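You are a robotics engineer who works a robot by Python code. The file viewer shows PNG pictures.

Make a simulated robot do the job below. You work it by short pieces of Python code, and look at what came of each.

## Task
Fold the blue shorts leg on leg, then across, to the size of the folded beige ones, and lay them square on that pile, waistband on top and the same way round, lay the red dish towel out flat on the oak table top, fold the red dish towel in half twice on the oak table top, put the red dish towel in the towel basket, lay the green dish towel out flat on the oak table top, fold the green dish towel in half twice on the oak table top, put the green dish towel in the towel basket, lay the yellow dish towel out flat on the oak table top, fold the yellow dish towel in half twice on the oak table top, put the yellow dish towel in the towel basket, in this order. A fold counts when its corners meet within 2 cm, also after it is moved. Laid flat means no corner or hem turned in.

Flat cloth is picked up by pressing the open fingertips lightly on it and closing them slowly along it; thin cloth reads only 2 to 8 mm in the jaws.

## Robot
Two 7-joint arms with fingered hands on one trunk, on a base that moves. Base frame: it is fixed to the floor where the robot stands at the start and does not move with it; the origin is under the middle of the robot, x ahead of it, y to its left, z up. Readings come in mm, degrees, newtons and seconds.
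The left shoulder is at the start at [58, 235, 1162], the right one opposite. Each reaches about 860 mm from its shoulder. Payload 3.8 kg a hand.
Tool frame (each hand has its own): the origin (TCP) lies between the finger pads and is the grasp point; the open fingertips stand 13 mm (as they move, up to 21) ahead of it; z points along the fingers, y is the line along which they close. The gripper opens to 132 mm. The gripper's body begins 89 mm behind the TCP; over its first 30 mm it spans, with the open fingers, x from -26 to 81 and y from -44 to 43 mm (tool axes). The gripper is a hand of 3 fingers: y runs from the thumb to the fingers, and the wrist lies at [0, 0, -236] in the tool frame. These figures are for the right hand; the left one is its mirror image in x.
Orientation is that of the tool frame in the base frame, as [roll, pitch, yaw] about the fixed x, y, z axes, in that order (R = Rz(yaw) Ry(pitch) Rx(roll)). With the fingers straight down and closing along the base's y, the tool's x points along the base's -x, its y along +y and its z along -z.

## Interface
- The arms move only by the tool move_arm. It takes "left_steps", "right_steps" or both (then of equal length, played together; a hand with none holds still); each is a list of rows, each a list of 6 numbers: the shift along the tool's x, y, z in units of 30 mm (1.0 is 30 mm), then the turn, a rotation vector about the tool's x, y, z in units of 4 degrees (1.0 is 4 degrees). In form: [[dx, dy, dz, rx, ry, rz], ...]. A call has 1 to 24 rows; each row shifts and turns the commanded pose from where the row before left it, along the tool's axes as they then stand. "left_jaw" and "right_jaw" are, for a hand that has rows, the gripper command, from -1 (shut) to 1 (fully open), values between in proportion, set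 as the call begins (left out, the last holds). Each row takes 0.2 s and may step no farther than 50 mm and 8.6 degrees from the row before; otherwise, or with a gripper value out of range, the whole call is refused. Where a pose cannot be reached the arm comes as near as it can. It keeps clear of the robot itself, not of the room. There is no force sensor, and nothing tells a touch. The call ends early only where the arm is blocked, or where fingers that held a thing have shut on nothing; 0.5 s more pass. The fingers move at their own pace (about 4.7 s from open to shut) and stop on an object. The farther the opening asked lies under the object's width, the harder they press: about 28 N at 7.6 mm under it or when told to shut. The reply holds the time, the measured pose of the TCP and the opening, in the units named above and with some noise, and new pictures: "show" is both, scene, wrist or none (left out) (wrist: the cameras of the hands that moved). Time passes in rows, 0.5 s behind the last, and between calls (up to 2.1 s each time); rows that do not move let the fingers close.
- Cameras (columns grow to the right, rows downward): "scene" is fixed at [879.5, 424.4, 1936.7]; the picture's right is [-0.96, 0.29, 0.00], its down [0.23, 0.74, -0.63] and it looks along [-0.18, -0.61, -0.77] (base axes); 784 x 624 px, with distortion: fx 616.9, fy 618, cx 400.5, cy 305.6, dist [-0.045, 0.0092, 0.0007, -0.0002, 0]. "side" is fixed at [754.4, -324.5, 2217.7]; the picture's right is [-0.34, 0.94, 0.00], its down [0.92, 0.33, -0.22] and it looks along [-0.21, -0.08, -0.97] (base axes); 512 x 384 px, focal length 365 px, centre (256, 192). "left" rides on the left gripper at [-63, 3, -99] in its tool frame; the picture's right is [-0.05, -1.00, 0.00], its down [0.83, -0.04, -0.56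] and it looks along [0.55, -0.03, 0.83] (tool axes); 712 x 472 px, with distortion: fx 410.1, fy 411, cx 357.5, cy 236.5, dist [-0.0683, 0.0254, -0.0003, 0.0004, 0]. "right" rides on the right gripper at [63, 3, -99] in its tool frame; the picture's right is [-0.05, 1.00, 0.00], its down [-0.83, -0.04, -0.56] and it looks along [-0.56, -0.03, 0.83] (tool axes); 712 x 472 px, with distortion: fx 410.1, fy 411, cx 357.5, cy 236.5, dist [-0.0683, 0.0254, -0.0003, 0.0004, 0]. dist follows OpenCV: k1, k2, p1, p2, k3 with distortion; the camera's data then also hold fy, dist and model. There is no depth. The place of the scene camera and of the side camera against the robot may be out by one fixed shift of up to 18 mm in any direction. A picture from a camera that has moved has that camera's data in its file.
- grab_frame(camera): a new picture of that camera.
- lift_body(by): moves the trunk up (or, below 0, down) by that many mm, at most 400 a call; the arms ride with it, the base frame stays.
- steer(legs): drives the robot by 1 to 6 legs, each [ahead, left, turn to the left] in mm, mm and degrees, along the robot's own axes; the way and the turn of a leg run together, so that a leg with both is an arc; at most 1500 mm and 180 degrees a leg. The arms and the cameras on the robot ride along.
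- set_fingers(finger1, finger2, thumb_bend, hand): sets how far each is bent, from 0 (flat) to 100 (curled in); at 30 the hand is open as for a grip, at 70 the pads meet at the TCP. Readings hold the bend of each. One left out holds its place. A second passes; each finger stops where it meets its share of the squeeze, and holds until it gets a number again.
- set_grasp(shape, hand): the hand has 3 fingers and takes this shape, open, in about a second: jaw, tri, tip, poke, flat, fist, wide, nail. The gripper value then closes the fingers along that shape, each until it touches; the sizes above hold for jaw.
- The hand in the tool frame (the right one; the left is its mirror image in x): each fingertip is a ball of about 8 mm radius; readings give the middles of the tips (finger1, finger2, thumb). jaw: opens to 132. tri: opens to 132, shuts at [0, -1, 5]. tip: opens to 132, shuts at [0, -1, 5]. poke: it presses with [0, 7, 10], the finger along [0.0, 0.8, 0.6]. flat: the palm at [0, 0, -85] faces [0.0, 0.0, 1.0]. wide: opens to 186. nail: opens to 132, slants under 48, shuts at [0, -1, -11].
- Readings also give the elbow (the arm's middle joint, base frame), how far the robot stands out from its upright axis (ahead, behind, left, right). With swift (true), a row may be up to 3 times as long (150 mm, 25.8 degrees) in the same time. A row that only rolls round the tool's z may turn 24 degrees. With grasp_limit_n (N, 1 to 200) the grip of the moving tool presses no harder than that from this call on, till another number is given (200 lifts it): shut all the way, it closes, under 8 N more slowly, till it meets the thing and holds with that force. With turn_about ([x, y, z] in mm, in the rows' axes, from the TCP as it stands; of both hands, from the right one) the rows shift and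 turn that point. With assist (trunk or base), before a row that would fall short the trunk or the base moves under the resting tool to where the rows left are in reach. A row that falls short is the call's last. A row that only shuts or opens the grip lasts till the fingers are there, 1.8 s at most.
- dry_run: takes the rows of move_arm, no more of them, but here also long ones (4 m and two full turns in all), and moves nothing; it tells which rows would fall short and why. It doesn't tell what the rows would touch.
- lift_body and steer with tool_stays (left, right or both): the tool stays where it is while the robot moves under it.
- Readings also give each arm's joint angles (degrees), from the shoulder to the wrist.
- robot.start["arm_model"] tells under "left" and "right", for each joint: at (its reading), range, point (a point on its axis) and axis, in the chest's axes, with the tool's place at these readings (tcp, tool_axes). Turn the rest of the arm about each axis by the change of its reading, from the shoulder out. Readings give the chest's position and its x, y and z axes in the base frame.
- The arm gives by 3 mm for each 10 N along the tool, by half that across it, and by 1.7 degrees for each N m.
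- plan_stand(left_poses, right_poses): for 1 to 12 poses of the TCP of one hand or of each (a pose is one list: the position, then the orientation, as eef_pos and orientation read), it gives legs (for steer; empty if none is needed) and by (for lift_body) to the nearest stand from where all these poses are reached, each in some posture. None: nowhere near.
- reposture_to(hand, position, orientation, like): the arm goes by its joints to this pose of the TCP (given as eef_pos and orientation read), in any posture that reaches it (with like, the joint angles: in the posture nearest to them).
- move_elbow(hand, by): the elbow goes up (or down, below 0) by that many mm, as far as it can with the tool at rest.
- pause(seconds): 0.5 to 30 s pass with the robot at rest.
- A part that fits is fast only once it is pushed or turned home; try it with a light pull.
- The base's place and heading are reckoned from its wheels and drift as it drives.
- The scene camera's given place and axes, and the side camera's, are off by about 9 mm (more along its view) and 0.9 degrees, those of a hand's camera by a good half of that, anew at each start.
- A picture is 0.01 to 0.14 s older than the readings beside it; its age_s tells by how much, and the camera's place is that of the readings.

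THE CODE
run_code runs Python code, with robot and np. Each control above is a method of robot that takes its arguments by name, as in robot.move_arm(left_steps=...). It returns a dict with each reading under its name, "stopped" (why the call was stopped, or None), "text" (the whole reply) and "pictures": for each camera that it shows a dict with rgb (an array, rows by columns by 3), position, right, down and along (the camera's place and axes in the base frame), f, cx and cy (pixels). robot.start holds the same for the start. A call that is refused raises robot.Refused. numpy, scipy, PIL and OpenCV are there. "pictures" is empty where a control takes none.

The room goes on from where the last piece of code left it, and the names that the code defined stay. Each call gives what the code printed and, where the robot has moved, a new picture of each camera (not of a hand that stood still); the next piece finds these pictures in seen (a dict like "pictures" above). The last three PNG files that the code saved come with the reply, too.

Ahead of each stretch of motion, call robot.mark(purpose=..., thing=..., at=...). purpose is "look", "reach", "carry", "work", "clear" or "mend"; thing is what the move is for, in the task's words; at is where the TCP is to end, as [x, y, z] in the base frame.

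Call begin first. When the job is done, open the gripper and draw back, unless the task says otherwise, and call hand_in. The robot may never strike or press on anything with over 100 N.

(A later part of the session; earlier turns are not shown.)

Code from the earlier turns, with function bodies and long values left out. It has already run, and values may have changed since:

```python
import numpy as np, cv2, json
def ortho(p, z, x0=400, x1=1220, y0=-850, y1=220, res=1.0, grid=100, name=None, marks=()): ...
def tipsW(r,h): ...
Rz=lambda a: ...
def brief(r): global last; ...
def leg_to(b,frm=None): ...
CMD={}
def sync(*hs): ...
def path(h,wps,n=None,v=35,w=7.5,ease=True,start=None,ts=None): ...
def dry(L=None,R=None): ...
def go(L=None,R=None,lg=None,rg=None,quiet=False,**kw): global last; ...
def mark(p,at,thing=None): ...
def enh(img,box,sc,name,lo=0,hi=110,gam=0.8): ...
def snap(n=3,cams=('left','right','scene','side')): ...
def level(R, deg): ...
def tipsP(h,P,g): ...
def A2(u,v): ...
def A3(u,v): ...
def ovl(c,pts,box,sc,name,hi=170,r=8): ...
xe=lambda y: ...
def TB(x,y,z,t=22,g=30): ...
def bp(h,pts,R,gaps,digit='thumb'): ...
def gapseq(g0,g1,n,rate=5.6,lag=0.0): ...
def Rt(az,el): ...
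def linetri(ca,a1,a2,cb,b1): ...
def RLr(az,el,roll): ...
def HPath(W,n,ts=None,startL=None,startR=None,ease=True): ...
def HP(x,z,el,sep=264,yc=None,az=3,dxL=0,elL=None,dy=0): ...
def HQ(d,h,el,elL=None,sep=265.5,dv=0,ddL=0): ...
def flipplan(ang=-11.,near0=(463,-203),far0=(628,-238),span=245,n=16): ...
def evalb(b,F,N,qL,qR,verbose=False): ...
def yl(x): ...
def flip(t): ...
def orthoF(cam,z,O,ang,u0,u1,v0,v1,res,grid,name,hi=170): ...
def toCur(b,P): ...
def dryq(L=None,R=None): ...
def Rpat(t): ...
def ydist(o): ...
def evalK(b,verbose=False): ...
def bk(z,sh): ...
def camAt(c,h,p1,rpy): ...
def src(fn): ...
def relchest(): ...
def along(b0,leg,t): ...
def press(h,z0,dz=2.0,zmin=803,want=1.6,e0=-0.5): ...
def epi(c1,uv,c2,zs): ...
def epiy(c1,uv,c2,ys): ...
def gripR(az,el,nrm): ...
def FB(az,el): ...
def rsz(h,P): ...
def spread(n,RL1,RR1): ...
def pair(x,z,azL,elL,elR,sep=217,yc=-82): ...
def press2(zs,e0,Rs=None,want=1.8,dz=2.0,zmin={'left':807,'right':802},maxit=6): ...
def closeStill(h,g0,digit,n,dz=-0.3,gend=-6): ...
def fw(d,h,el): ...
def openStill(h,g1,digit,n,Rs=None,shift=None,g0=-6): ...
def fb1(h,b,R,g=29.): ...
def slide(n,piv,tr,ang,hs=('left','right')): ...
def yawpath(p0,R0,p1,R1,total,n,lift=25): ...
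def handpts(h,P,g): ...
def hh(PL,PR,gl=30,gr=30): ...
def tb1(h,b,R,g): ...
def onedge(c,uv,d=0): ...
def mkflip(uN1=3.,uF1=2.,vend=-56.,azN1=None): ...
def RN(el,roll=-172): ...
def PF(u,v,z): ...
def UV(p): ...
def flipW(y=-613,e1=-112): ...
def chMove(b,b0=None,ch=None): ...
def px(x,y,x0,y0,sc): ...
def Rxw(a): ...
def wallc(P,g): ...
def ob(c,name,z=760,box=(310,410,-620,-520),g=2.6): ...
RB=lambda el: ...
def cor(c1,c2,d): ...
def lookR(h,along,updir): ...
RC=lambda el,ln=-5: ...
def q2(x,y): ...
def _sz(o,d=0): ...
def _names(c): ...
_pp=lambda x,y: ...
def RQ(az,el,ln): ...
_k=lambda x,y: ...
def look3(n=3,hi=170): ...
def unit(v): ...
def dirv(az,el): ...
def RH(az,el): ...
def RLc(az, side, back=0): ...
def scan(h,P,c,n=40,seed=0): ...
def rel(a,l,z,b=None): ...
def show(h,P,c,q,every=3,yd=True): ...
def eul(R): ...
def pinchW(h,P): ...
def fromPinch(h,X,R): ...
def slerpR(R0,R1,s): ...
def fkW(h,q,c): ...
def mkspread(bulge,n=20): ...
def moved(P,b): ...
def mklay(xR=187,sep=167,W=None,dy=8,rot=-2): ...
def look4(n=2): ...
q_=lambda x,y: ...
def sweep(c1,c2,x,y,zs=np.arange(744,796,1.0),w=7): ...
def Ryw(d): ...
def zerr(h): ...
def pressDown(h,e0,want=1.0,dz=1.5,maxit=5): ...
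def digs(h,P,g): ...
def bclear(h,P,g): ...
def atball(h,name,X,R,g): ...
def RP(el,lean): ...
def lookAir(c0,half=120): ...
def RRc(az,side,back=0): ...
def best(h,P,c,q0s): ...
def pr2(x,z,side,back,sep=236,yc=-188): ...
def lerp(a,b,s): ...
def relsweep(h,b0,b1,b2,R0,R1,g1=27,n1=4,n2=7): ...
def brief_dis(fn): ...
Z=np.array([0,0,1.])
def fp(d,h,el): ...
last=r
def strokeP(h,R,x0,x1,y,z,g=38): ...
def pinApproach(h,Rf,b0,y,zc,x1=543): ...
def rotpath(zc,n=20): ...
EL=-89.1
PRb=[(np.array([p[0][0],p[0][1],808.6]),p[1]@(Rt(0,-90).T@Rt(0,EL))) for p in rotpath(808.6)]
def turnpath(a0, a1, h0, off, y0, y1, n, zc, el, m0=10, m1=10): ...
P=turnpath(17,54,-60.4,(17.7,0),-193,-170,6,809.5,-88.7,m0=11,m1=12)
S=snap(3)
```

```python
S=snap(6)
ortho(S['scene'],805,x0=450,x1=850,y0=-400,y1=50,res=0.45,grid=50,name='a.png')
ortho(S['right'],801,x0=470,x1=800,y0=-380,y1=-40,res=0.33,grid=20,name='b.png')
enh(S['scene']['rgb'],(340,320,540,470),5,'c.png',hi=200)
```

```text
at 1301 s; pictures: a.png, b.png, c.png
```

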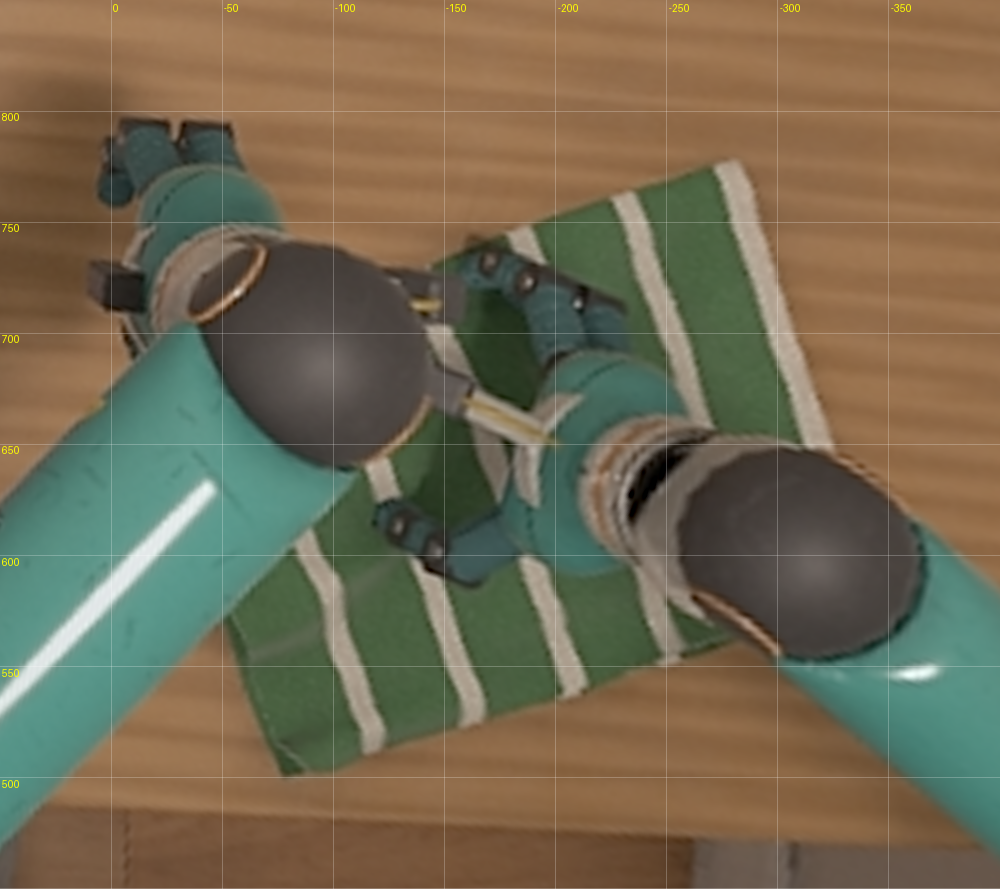

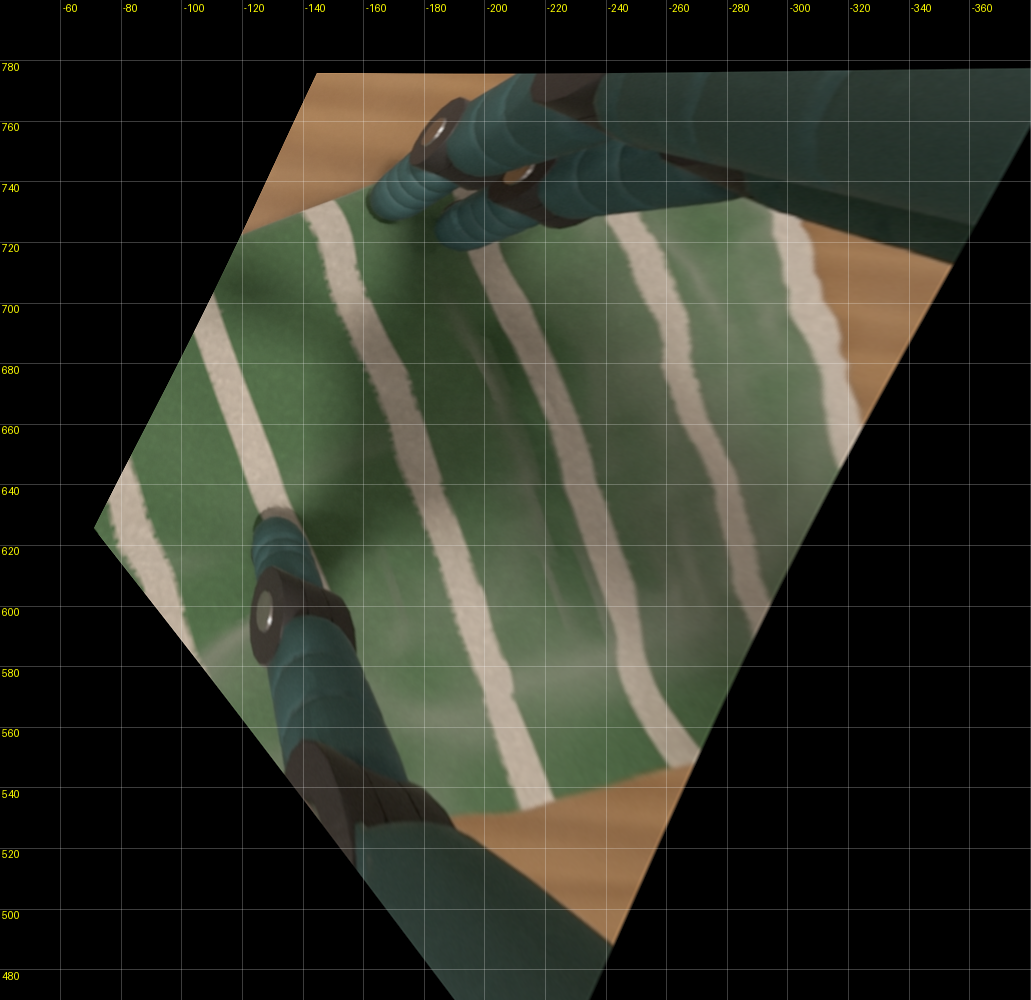

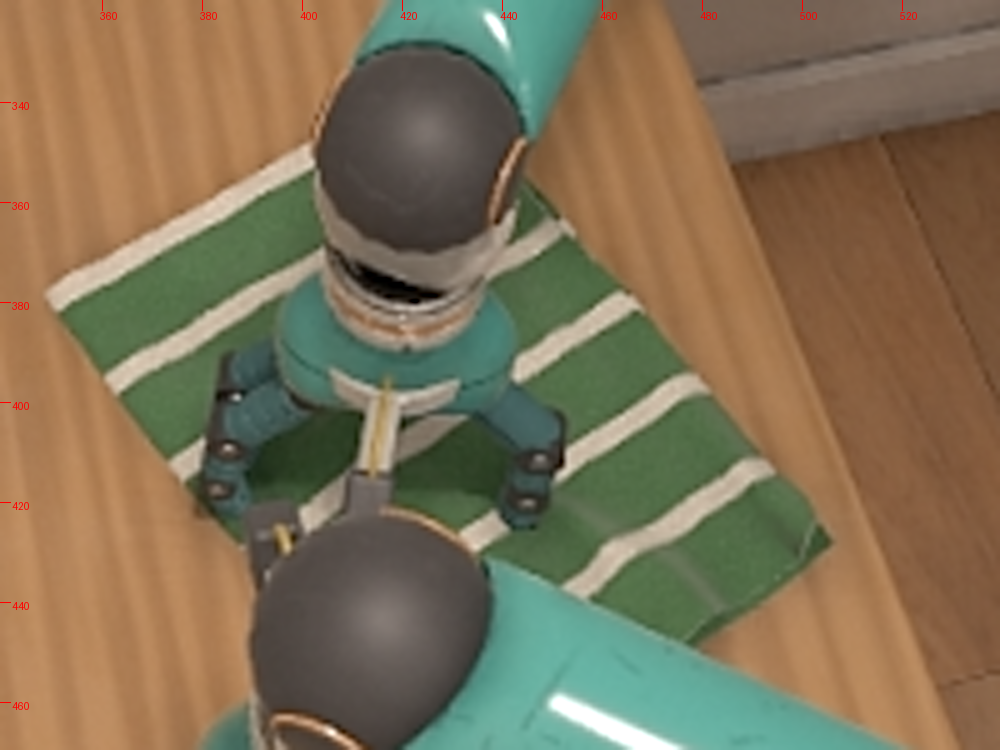

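```python
A2=18.5; AH=A2-90
ua=np.array([np.cos(np.radians(A2)),np.sin(np.radians(A2)),0]); va=np.array([-ua[1],ua[0],0])   # ua: hem->crease, va: right->left
Hc=np.array([590,-351,0.])
def f2(d,h,el,lean=3,tw=0,uR=22,uL=178):
    pR=Hc+ua*uR+va*(30+d)+Z*(811+h); pL=Hc+ua*uL+va*(30+d)+Z*(817+h)
    return (pL,RLc(AH+tw,lean,90+el)),(pR,RRc(AH+tw,lean,90+el))
for lean,tw in[(0,0),(3,0),(5,0),(7,0),(0,10),(0,-10),(3,8),(3,-8),(0,15)]:
    a,b=f2(0,0,-88,lean,tw); print(lean,tw,hh([a],[b],26,26))
qL=np.array(last['left_joint angles'],float); qR=np.array(last['right_joint angles'],float)
def foldW(lean=5):
    return [f2(-17,40,-88,lean),f2(-17,0,-88,lean),f2(0,0,-88,lean),f2(30,45,-85,lean),f2(90,75,-78,lean),f2(160,60,-70,lean),f2(228,14,-62,lean),f2(228,14,-90,lean),f2(262,14,-90,lean)]
Wf=foldW()
for b in [(200,-20,-25),(230,-40,-25),(215,20,-40),(250,-100,-15)]:
    c=chMove(b); print(b)
    PLx=path('left',[w[0] for w in Wf],n=40); PRx=path('right',[w[1] for w in Wf],n=40)
    show('left',PLx,c,qL,every=7); show('right',PRx,c,qR,every=7)
```

```text
0 0 [-15]
3 0 [-4]
5 0 [2]
7 0 [10]
0 10 [-6]
0 -10 [-6]
3 8 [0]
3 -8 [0]
0 15 [2]
(200, -20, -25)
l 6 0.0 [ 91.  43. -62.  78.  85. -86.  45.] el [ 671.  138. 1114.] tcp [ 757. -179.  897.] 596 (599, 878, 605)
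l 13 0.1 [ 99.  19. -66.  41.  85. -86.   3.] el [ 626.    3. 1115.] tcp [ 755. -278.  868.] 522 (512, 740, 492)
l 20 0.0 [ 93.  31. -66.  64.  84. -84.   4.] el [ 655.   69. 1102.] tcp [ 740. -239.  861.] 544 (541, 808, 537)
l 27 0.1 [ 75.  63. -58. 112.  79. -70.  16.] el [ 652.  273. 1097.] tcp [ 697. -109.  875.] 626 (683, 1012, 723)
l 34 0.1 [ 70.  68. -60. 116.  79. -71.  16.] el [ 640.  301. 1092.] tcp [677. -50. 831.] 676 (713, 1040, 753)
l 39 0.0 [ 74.  66. -63. 113.  84. -83.  17.] el [ 649.  284. 1100.] tcp [666. -18. 831.] 694 (698, 1023, 736)
r 6 0.0 [ 80.  38. -58.  94.  70. -95.  92.] el [ 374. -474. 1054.] tcp [ 623. -290.  847.] 168 (219, 251, 452)
r 13 0.0 [ 74.  43. -55.  98.  66. -93. 111.] el [ 338. -498. 1036.] tcp [ 607. -332.  824.] 144 (208, 224, 411)
r 20 0.1 [  82.   36.  -59.  111.   65. -104.  130.] el [ 383. -466. 1059.] tcp [ 580. -252.  881.] 177 (224, 259, 518)
r 27 0.1 [  92.   14.  -77.  109.   60. -112.  155.] el [ 451. -345. 1064.] tcp [ 539. -130.  850.] 305 (335, 384, 688)
r 34 0.1 [  82.   14.  -71.  109.   57. -107.  151.] el [ 428. -353. 1014.] tcp [529. -99. 825.] 293 (346, 374, 672)
r 39 0.0 [  77.   13.  -65.  109.   58. -104.  149.] el [ 415. -352.  989.] tcp [518. -67. 825.] 292 (357, 375, 663)
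(230, -40, -25)
l 6 0.2 [ 88.  47. -61.  89.  85. -87.  51.] el [ 702.  146. 1112.] tcp [ 757. -179.  897.] 596 (599, 888, 605)
l 13 0.0 [ 95.  27. -66.  60.  84. -87.  13.] el [ 676.   25. 1108.] tcp [ 755. -278.  868.] 522 (512, 765, 492)
l 20 0.1 [ 91.  36. -66.  77.  83. -85.  12.] el [ 692.   80. 1098.] tcp [ 740. -239.  861.] 544 (541, 821, 537)
l 27 0.1 [ 73.  67. -57. 120.  78. -69.  21.] el [ 675.  275. 1102.] tcp [ 697. -109.  875.] 626 (683, 1015, 723)
l 34 0.1 [ 68.  72. -60. 124.  77. -70.  20.] el [ 661.  303. 1098.] tcp [677. -50. 831.] 676 (713, 1042, 753)
l 39 0.0 [ 72.  69. -63. 121.  83. -82.  21.] el [ 671.  285. 1104.] tcp [666. -18. 831.] 694 (698, 1025, 736)
r 6 0.0 [ 79.  39. -58. 103.  70. -96.  99.] el [ 396. -498. 1047.] tcp [ 623. -290.  847.] 145 (203, 227, 452)
r 13 0.0 [ 72.  44. -55. 106.  65. -94. 117.] el [ 358. -523. 1029.] tcp [ 607. -332.  824.] 119 (194, 201, 411)
r 20 0.1 [  82.   36.  -60.  117.   66. -106.  137.] el [ 414. -483. 1055.] tcp [ 580. -252.  881.] 163 (212, 244, 518)
r 27 0.1 [  93.   11.  -79.  112.   63. -113.  163.] el [ 486. -347. 1066.] tcp [ 539. -130.  850.] 312 (334, 383, 688)
r 34 0.1 [  82.   11.  -73.  112.   58. -109.  157.] el [ 461. -358. 1011.] tcp [529. -99. 825.] 294 (344, 371, 672)
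r 39 0.0 [  77.   11.  -68.  113.   58. -106.  155.] el [ 446. -358.  984.] tcp [518. -67. 825.] 291 (351, 370, 663)
(215, 20, -40)
l 6 0.2 [ 82.  60. -57.  92.  86. -85.  57.] el [ 731.  151. 1116.] tcp [ 757. -179.  897.] 596 (599, 894, 605)
l 13 0.2 [ 90.  39. -63.  64.  84. -87.  18.] el [ 702.   32. 1105.] tcp [ 755. -278.  868.] 522 (512, 774, 492)
l 20 0.1 [ 86.  48. -62.  80.  83. -84.  17.] el [ 719.   84. 1099.] tcp [ 740. -239.  861.] 544 (541, 826, 537)
l 27 0.2 [ 66.  79. -54. 124.  77. -65.  29.] el [ 714.  273. 1124.] tcp [ 697. -109.  875.] 626 (683, 1015, 723)
l 34 0.1 [ 60.  83. -56. 127.  76. -65.  29.] el [ 704.  298. 1125.] tcp [677. -50. 831.] 676 (714, 1040, 753)
l 39 0.0 [ 65.  80. -59. 125.  84. -77.  28.] el [ 710.  281. 1124.] tcp [666. -18. 831.] 694 (698, 1023, 736)
r 6 0.0 [ 87.  24. -61.  79.  70. -93.  78.] el [ 335. -409. 1063.] tcp [ 623. -290.  847.] 233 (270, 313, 452)
r 13 0.0 [ 82.  29. -59.  82.  66. -91.  96.] el [ 303. -431. 1043.] tcp [ 607. -332.  824.] 211 (258, 290, 411)
r 20 0.0 [  87.   26.  -61.  100.   64. -101.  116.] el [ 327. -417. 1063.] tcp [ 580. -252.  881.] 225 (263, 305, 518)
r 27 0.1 [  92.    8.  -77.  106.   55. -109.  142.] el [ 387. -329. 1059.] tcp [ 539. -130.  850.] 313 (348, 396, 688)
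r 34 0.0 [  84.    8.  -72.  105.   56. -105.  138.] el [ 367. -332. 1017.] tcp [529. -99. 825.] 310 (361, 392, 672)
r 39 0.0 [  80.    8.  -67.  105.   59. -102.  137.] el [ 357. -329.  995.] tcp [518. -67. 825.] 313 (373, 395, 663)
(250, -100, -15)
l 6 0.1 [ 89.  43. -62.  92.  85. -87.  48.] el [ 685.  142. 1109.] tcp [ 757. -179.  897.] 596 (599, 883, 605)
l 13 0.2 [ 96.  24. -67.  66.  84. -87.  13.] el [ 674.   24. 1105.] tcp [ 755. -278.  868.] 522 (512, 764, 492)
l 20 0.1 [ 92.  32. -67.  81.  83. -85.  10.] el [ 683.   77. 1097.] tcp [ 740. -239.  861.] 544 (541, 818, 537)
l 27 0.1 [ 74.  64. -58. 121.  80. -70.  14.] el [ 642.  271. 1095.] tcp [ 697. -109.  875.] 626 (683, 1010, 723)
l 34 0.1 [ 69.  69. -61. 124.  78. -72.  12.] el [ 624.  299. 1092.] tcp [677. -50. 831.] 676 (713, 1036, 753)
l 39 0.0 [ 74.  66. -64. 122.  83. -84.  14.] el [ 636.  282. 1099.] tcp [666. -18. 831.] 694 (698, 1020, 736)
r 6 0.0 [ 74.  44. -56. 116.  69. -99. 115.] el [ 467. -550. 1038.] tcp [ 623. -290.  847.] 118 (173, 179, 452)
r 13 0.0 [ 66.  50. -53. 121.  64. -97. 134.] el [ 425. -580. 1021.] tcp [ 607. -332.  824.] 72 (164, 147, 411)
r 20 0.1 [  81.   37.  -61.  127.   68. -110.  155.] el [ 503. -511. 1051.] tcp [ 580. -252.  881.] 171 (200, 220, 518)
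r 27 15.4 [  92.    8.  -79.  111.   67. -114.  172.] el [ 553. -345. 1058.] tcp [ 539. -130.  850.] 340 (303, 389, 686)
r 34 0.1 [  81.    8.  -73.  113.   58. -113.  170.] el [ 528. -357.  999.] tcp [529. -99. 825.] 318 (302, 376, 672)
r 39 0.1 [  74.    7.  -68.  115.   55. -110.  167.] el [ 510. -358.  969.] tcp [518. -67. 825.] 310 (302, 373, 663)
at 1301 s; pictures: none, as the robot has not moved
```

```python
bT=(205,-5,-32); b0=np.array(last['robot x, y, heading'])
def back(P,bT,b0):
    Rr=Rz(b0[2]-bT[2]); p=Rr@(P[0]-np.array([bT[0],bT[1],0]))+np.array([b0[0],b0[1],0])
    return (p,Rr@P[1])
def f2(d,h,el,lL=7,lR=4,uR=20,uL=182):
    pR=Hc+ua*uR+va*(30+d)+Z*(811+h); pL=Hc+ua*uL+va*(30+d)+Z*(817+h)
    return (pL,RLc(AH,lL,90+el)),(pR,RRc(AH,lR,90+el))
a,b=f2(-5,85,-88,10,7,8,194)
TL=back(a,bT,b0); TR=back(b,bT,b0); print(TL[0],TR[0])
PR=path('right',[(CMD['right'][0]+[0,0,35],CMD['right'][1]),TR],n=14); PL=path('left',[TL],n=14)
print(rsz('right',PR),rsz('left',PL),hh(PL,PR,26,60))
if dry(PL,PR):
    mark('reach',b[0])
    go(PL,PR,rg=26)
    r=robot.steer(legs=[leg_to(bT)]); last=r; sync(); brief(r)
    S=snap(5)
    ortho(S['left'],805,x0=620,x1=840,y0=-380,y1=-160,res=0.25,grid=20,name='a.png')
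    ortho(S['right'],801,x0=530,x1=750,y0=-420,y1=-200,res=0.25,grid=20,name='b.png')
    ortho(S['side'],805,x0=450,x1=850,y0=-400,y1=50,res=0.45,grid=50,name='c.png')
```

```text
[738.6 -59.4 902. ] [ 604.1 -187.9  896. ]
([6, 12, 11, 8, 8, 8, 9, 9, 10, 11, 12, 12, 13, 7], [0.0, 0.0, 0.0, 0.9, 2.4, 2.4, 2.4, 2.4, 2.4, 2.4, 2.4, 2.4, 2.4, 1.2]) ([3, 6, 6, 6, 6, 6, 6, 6, 6, 6, 6, 6, 6, 3], [1.7, 3.3, 3.3, 3.3, 3.3, 3.3, 3.3, 3.3, 3.3, 3.3, 3.3, 3.3, 3.3, 1.7]) [82, 71, 58, 48, 39, 31, 26, 23, 22, 24, 28, 33, 41, 45]
every row is in reach
t 1304.1 stopped None base [119.9, -62.4, -6.8] chest [132.7, -66.0, 1146.0] trunk [-441.0, 40.0]
  left [738.7, -59.0, 901.2] [177.8, 10.1, 43.3] gap 26.5 q [ 96.  31. -61.  49.  88. -92.  -2.] el [ 527.  159. 1123.]
  right [604.1, -188.7, 895.8] [178.0, -7.2, 43.8] gap 25.7 q [ 82.  41. -52. 100.  72. -97. 110.] el [ 425. -453. 1068.]
  err left [ 0.1  0.4 -0.8] [-0.2 -0.  -0. ] gap 26.5 tipz [899.4 894.5 897. ]
  err right [ 0.  -0.8 -0.2] [ 0.2 -0.1 -0.1] gap 25.7 tipz [893.1 889.6 890.9]
t 1305.9 stopped None base [201.4, -6.0, -31.9] chest [213.8, -14.4, 1145.9] trunk [-441.0, 40.0]
  left [766.5, -263.8, 902.1] [177.9, 10.1, 18.4] gap 26.5 q [ 96.  31. -61.  49.  88. -92.  -3.] el [ 667.   23. 1123.]
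  right [589.8, -324.2, 896.2] [178.0, -7.2, 18.9] gap 25.7 q [ 82.  41. -52. 100.  72. -98. 110.] el [ 316. -488. 1068.]
at 1306 s; pictures: scene, right, left, side, a.png, b.png, c.png
```

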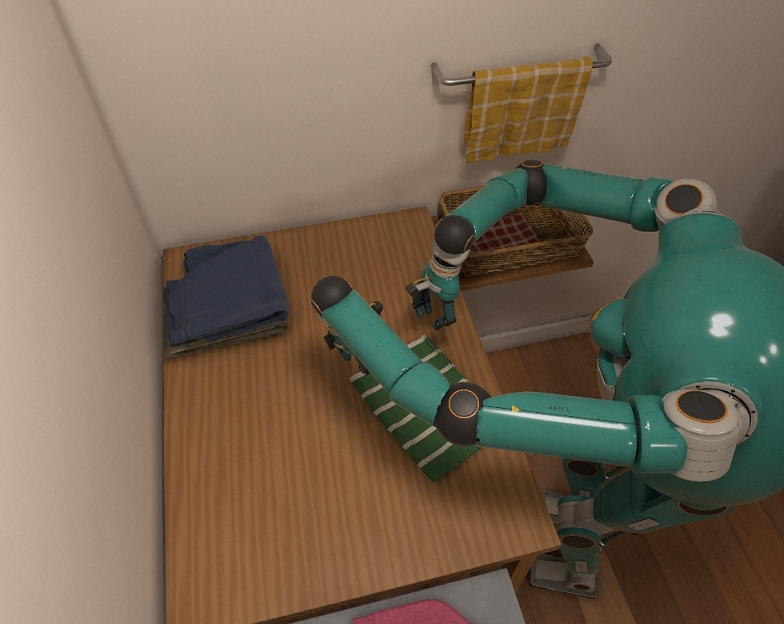

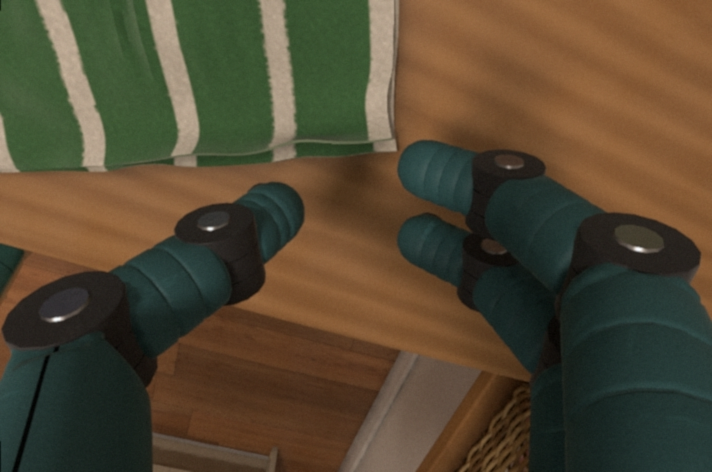

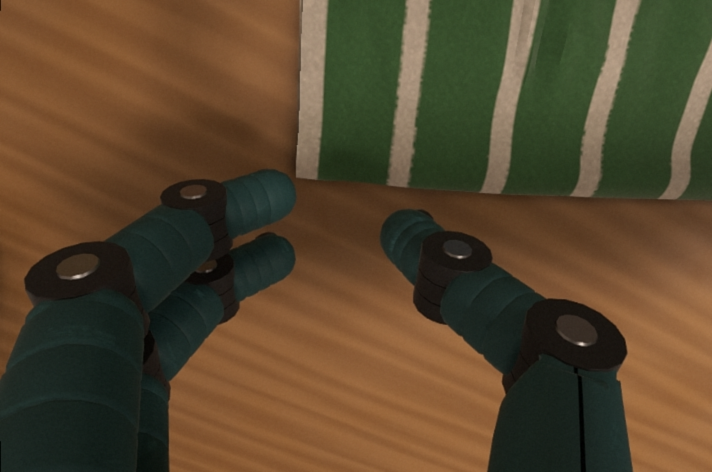

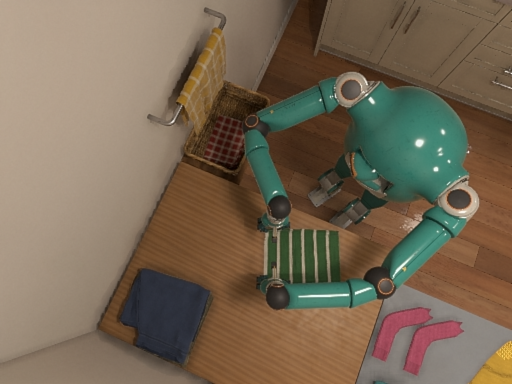

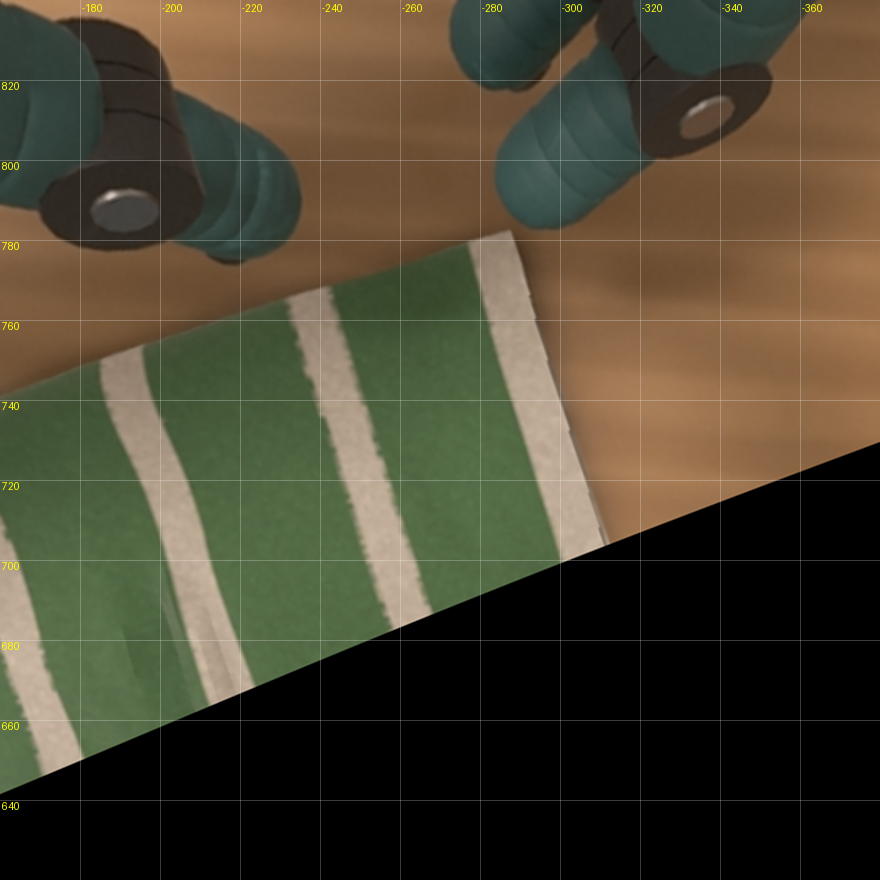

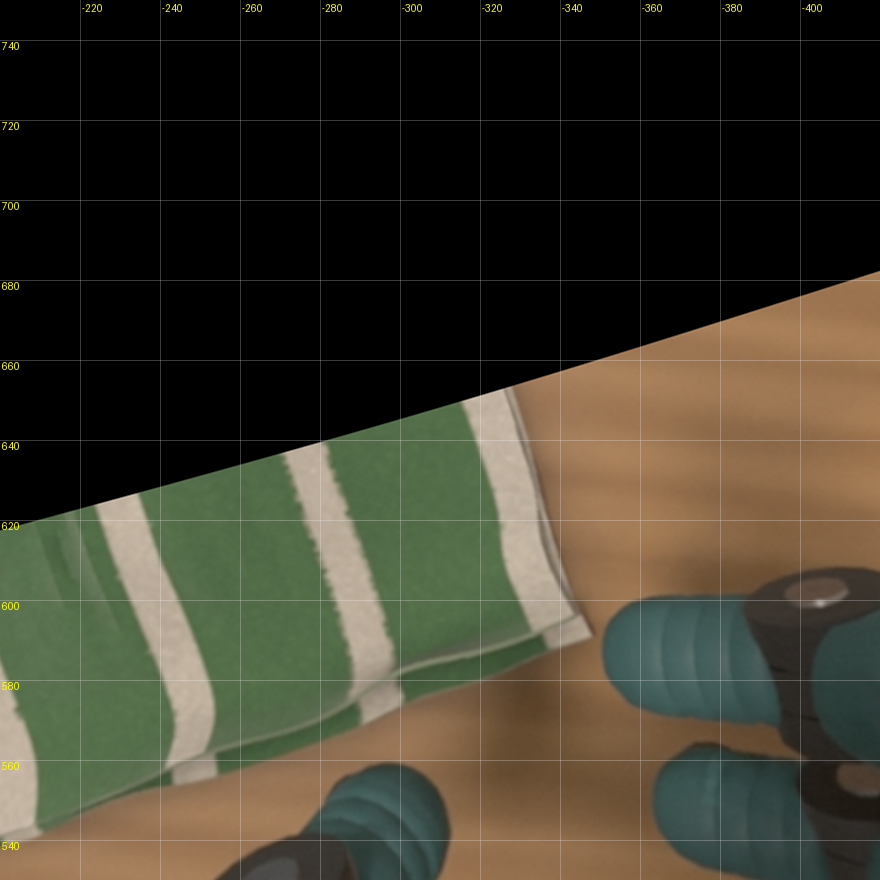

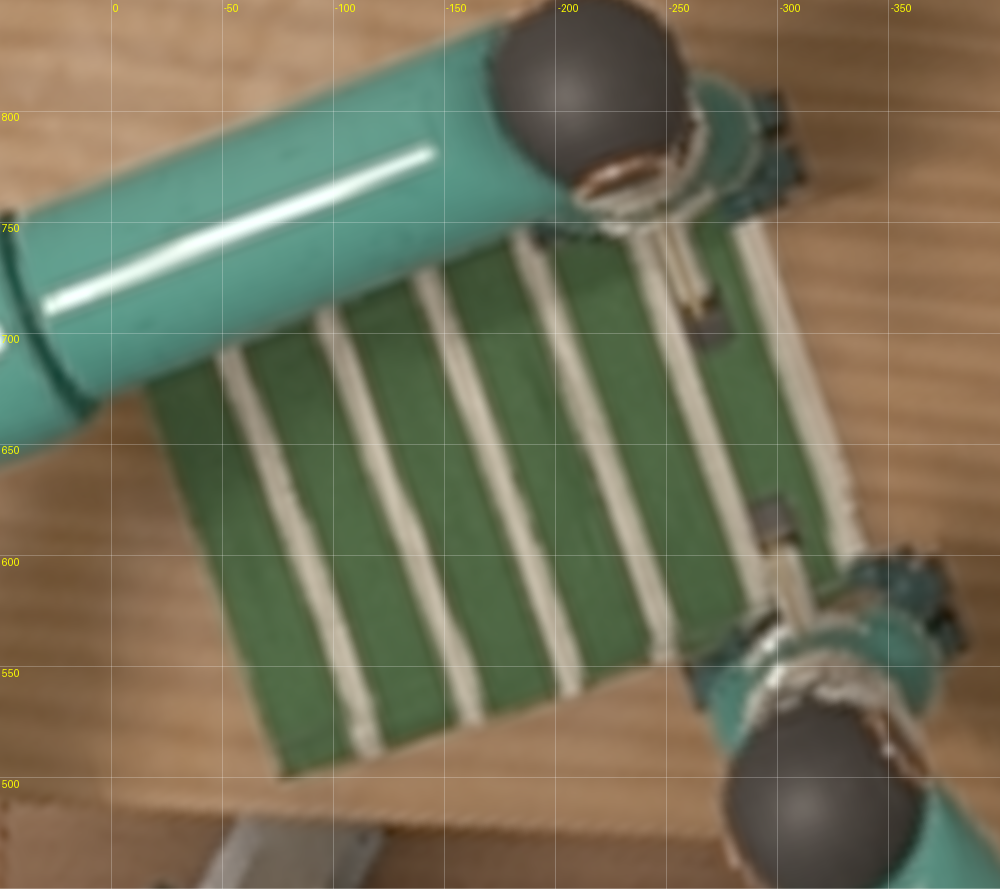

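```python
A2=17.6; AH=A2-90
ua=np.array([np.cos(np.radians(A2)),np.sin(np.radians(A2)),0]); va=np.array([-ua[1],ua[0],0])
Hc=np.array([591,-347.5,0.]); Cc=np.array([782,-288,0.])
RR2=RRc(AH,4,2); RL2=RLc(AH,7,2.5)
tR=Hc+ua*21+va*34; tL=Cc-ua*19+va*34
PR=path('right',[tb1('right',tR+Z*835,RR2,26),tb1('right',tR+Z*811,RR2,26)],n=7)
PL=path('left',[tb1('left',tL+Z*841,RL2,26),tb1('left',tL+Z*817,RL2,26)],n=7)
print(hh(PL,PR,26,26),np.linalg.norm(tL-tR))
if dry(PL,PR):
    mark('reach',PR[-1][0])
    go(PL,PR)
    e0={h:zerr(h) for h in('left','right')}; print(e0)
    zs={'left':CMD['left'][0][2]-5,'right':CMD['right'][0][2]-6}
    press2(zs,e0,Rs={'left':RL2,'right':RR2},want=2.0,dz=1.8)
    print(tipsW(last,'left'),tipsW(last,'right'))
```

```text
[40, 29, 19, 12, 9, 9, 9] 160.0537906959771
every row is in reach
t 1308.0 stopped None base [201.8, -5.9, -31.9] chest [214.8, -14.2, 1146.0] trunk [-441.0, 40.0]
  left [761.2, -281.3, 821.8] [177.4, 6.9, 17.3] gap 26.5 q [ 92.  24. -63.  43.  82. -84.  -5.] el [ 649.    2. 1085.]
  right [606.6, -329.0, 816.0] [178.2, -3.8, 17.6] gap 25.7 q [ 78.  35. -57.  90.  66. -92. 105.] el [ 326. -466. 1034.]
  err left [ 0.7 -0.  -0.7] [-0.  -0.1  0. ] gap 26.5 tipz [819.4 815.7 817.4]
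  err right [-0.2 -0.  -0.3] [ 0.1  0.3 -0.1] gap 25.7 tipz [812.5 810.4 811.2]
{'left': np.float64(-0.6904597020035226), 'right': np.float64(-0.329358541254237)}
  err left [0.8 0.1 0.3] [-0.  -0.1  0. ] gap 26.5 tipz [815.4 811.3 813.4]
  err right [0.1 0.2 1.8] [ 0.2  0.2 -0.1] gap 25.7 tipz [808.6 806.5 807.3]
left 817.5 preload 1.0 tipz [815.4 811.3 813.4]
right 810.3 preload 2.1 tipz [808.6 806.5 807.3]
  err left [0.5 0.3 1.7] [ 0.  -0.1  0. ] gap 25.4 tipz [815.5 811.2 813.1]
  err right [-0.   0.4  1.7] [ 0.2  0.2 -0.1] gap 25.7 tipz [808.5 806.4 807.2]
left 816.2 preload 2.35 tipz [815.5 811.2 813.1]
right 810.3 preload 2.0 tipz [808.5 806.4 807.2]
[[ 755.3 -304.7  815.5]
 [ 777.8 -298.7  811.2]
 [ 753.5 -261.6  813.1]] [[ 625.  -345.1  808.5]
 [ 602.  -352.3  806.4]
 [ 600.2 -307.4  807.2]]
at 1309 s; pictures: scene, right, left, side
```

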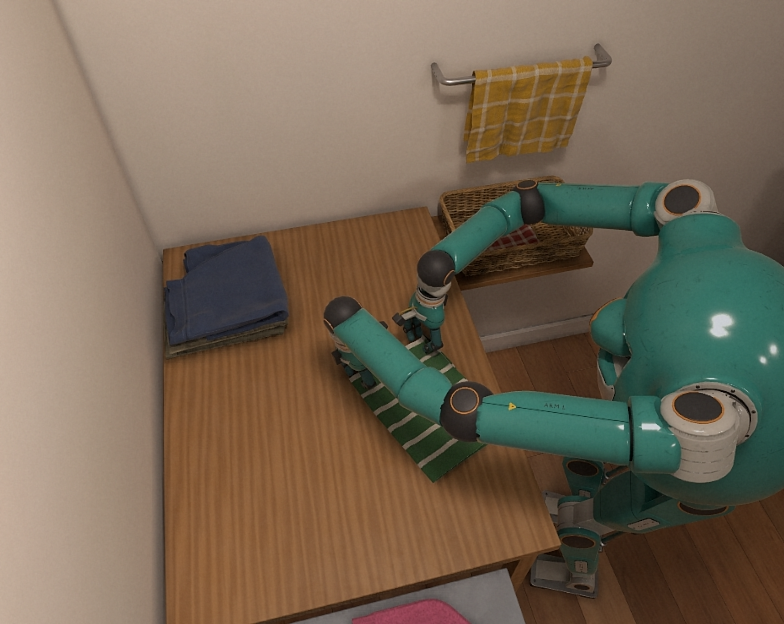

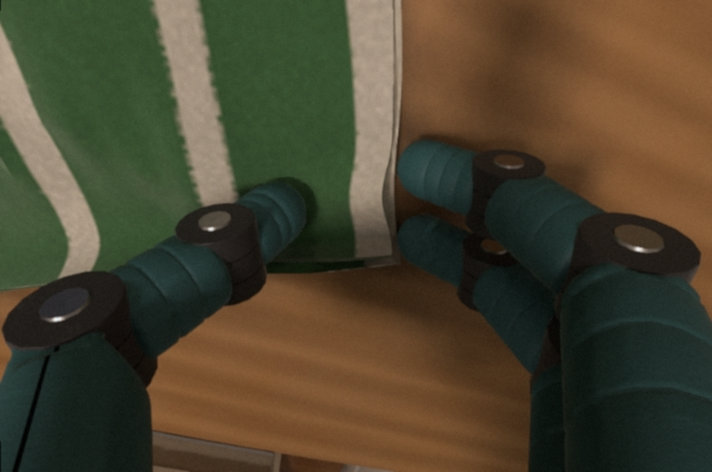

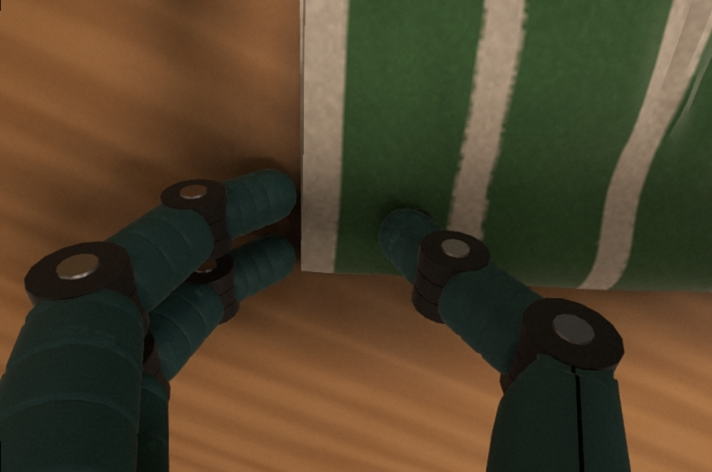

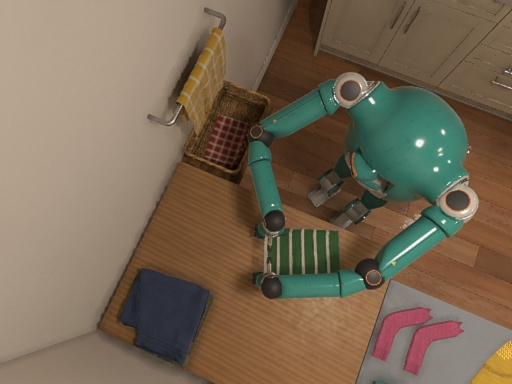

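```python
RR3=RRc(AH,3.5,0); RL3=RLc(AH,6.5,1.5)
def aboutThumb(h,R,g):
    p,R0=CMD[h]; o=np.array([0,-(g/2+8.3),4.6]); return (p+R0@o-R@o,R)
a=aboutThumb('left',RL3,26); b=aboutThumb('right',RR3,26)
print(hh([a],[b],26,26))
mark('work',b[0])
go([a],[b],quiet=True)
PL=closeStill('left',26,'thumb',9); PR=closeStill('right',26,'thumb',9)
go(PL,PR,lg=-8,rg=-8)
print(last['left_fingertips'],last['right_fingertips'])
S=snap(6,('left','right'))
enh(S['left']['rgb'],(250,100,450,300),5,'a.png',hi=110)
enh(S['right']['rgb'],(250,80,450,280),5,'b.png',hi=170)
```

```text
[8]
  err left [-0.  -0.1  1.3] [ 0.1  0.3 -0.1] gap 25.0 tipz [814.3 810.1 812.9]
  err right [ 0.5 -0.3  1.7] [-0.   0.1  0. ] gap 26.1 tipz [807.  805.1 807.2]
t 1311.9 stopped None base [201.8, -5.8, -31.9] chest [214.4, -14.2, 1146.0] trunk [-441.0, 40.0]
  left [755.3, -266.9, 816.7] [178.4, 6.7, 17.4] gap 0.0 q [ 90.  27. -63.  49.  82. -85.  -2.] el [ 657.   19. 1079.]
  right [603.9, -314.0, 812.0] [179.8, -3.7, 17.6] gap 0.0 q [ 77.  34. -57.  90.  66. -92. 106.] el [ 328. -462. 1029.]
  err left [-0.4 -0.8  1.5] [-0.1  0.2 -0. ] gap 0.0 tipz [813.8 811.9 815.2]
  err right [ 1.8 -0.1  2.7] [-0.1 -0.3 -0. ] gap 0.0 tipz [807.3 804.5 807.6]
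[[-11.7, 0.9, 4.3], [11.6, -0.1, 3.5], [-0.5, 0.5, 1.6]] [[12.2, 3.1, 5.5], [-11.8, 5.2, 6.8], [0.2, -5.5, 4.4]]
at 1312 s; pictures: scene, right, left, side, a.png, b.png
```

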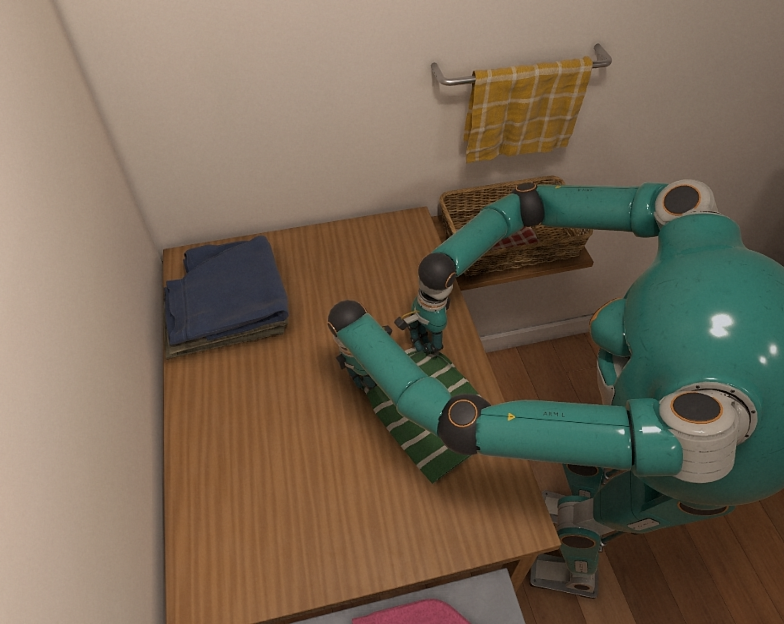

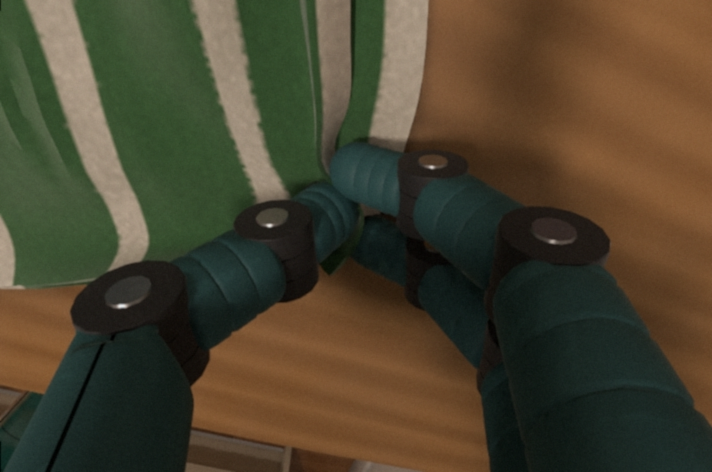

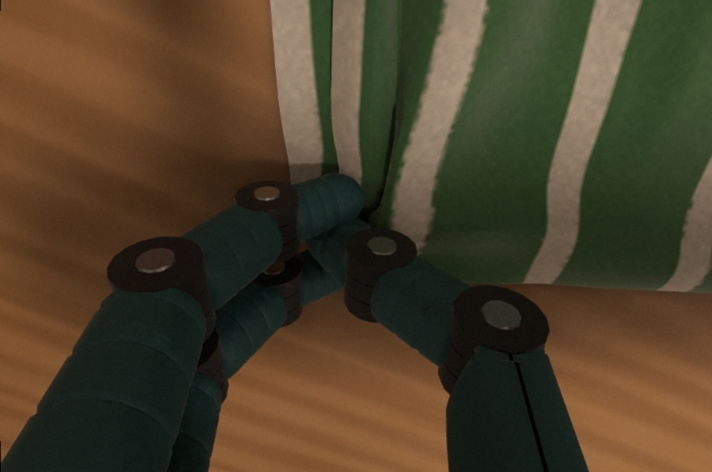

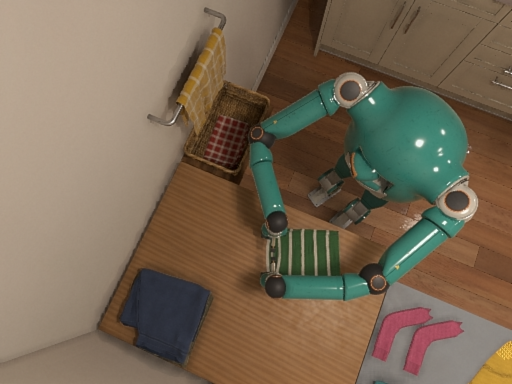

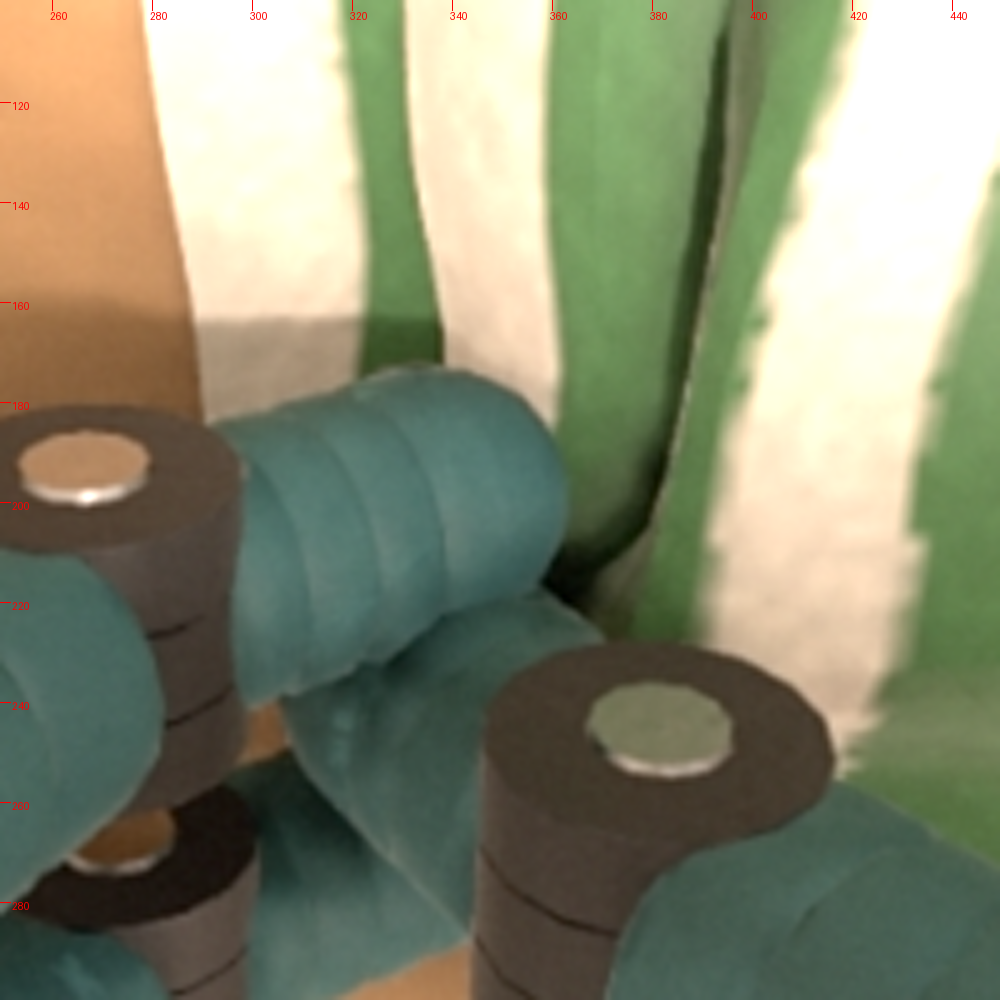

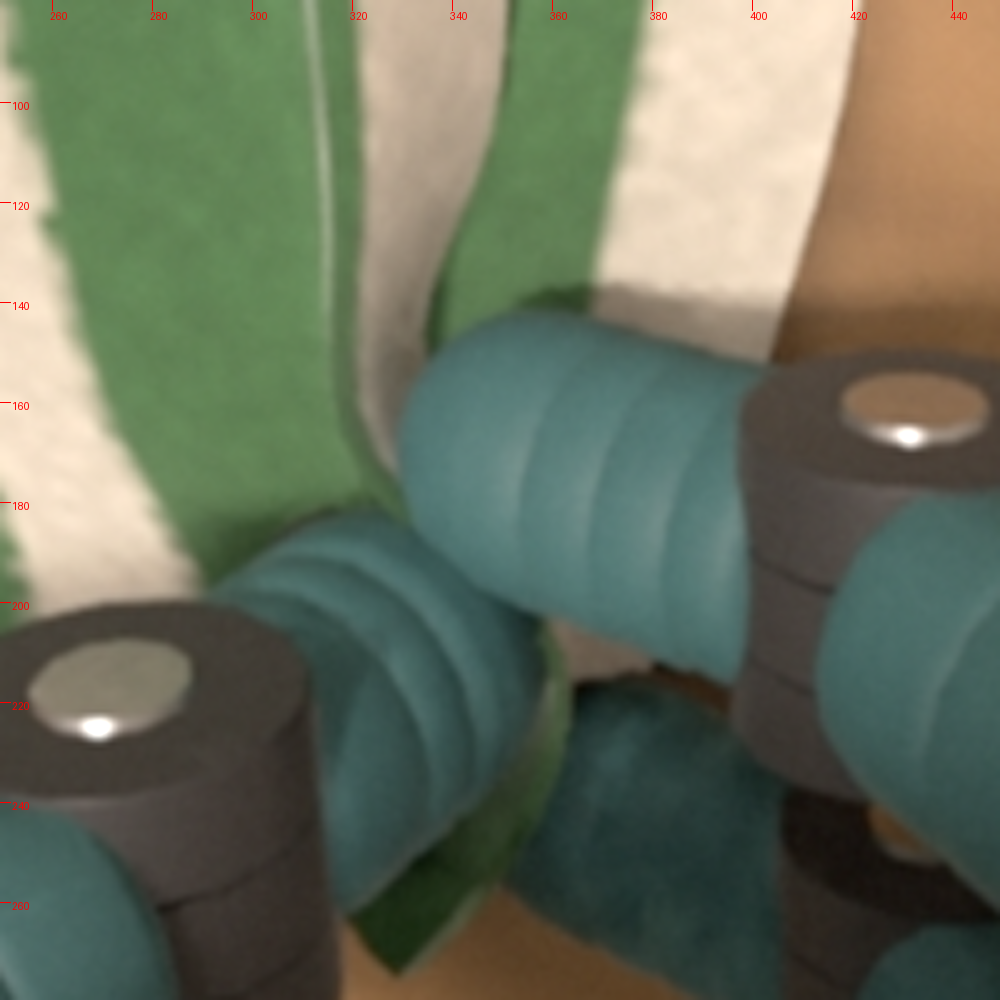

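```python
mark('mend',CMD['right'][0])
PL=openStill('left',30,'thumb',8); PR=openStill('right',30,'thumb',8)
go(PL,PR,lg=30,rg=30)
print(tipsW(last,'left'),tipsW(last,'right'))
```

```text
t 1313.9 stopped None base [201.8, -5.8, -31.9] chest [214.0, -13.7, 1146.1] trunk [-441.0, 40.0]
  left [761.7, -282.5, 818.2] [178.8, 6.5, 17.5] gap 29.6 q [ 93.  22. -63.  38.  82. -85.  -7.] el [ 641.  -11. 1085.]
  right [608.4, -329.8, 811.9] [-179.8, -3.7, 17.6] gap 28.9 q [ 77.  35. -56.  87.  67. -92. 103.] el [ 326. -465. 1031.]
  err left [0.6 0.8 2.6] [0.3 0.1 0. ] gap 29.6 tipz [814.9 811.3 812.8]
  err right [0.9 1.2 2.6] [ 0.3 -0.1  0. ] gap 28.9 tipz [807.4 806.6 807. ]
[[ 756.6 -307.9  814.9]
 [ 779.1 -301.6  811.3]
 [ 753.1 -259.1  812.8]] [[ 627.  -347.8  807.4]
 [ 604.2 -354.9  806.6]
 [ 601.9 -306.6  807. ]]
at 1314 s; pictures: scene, right, left, side
```

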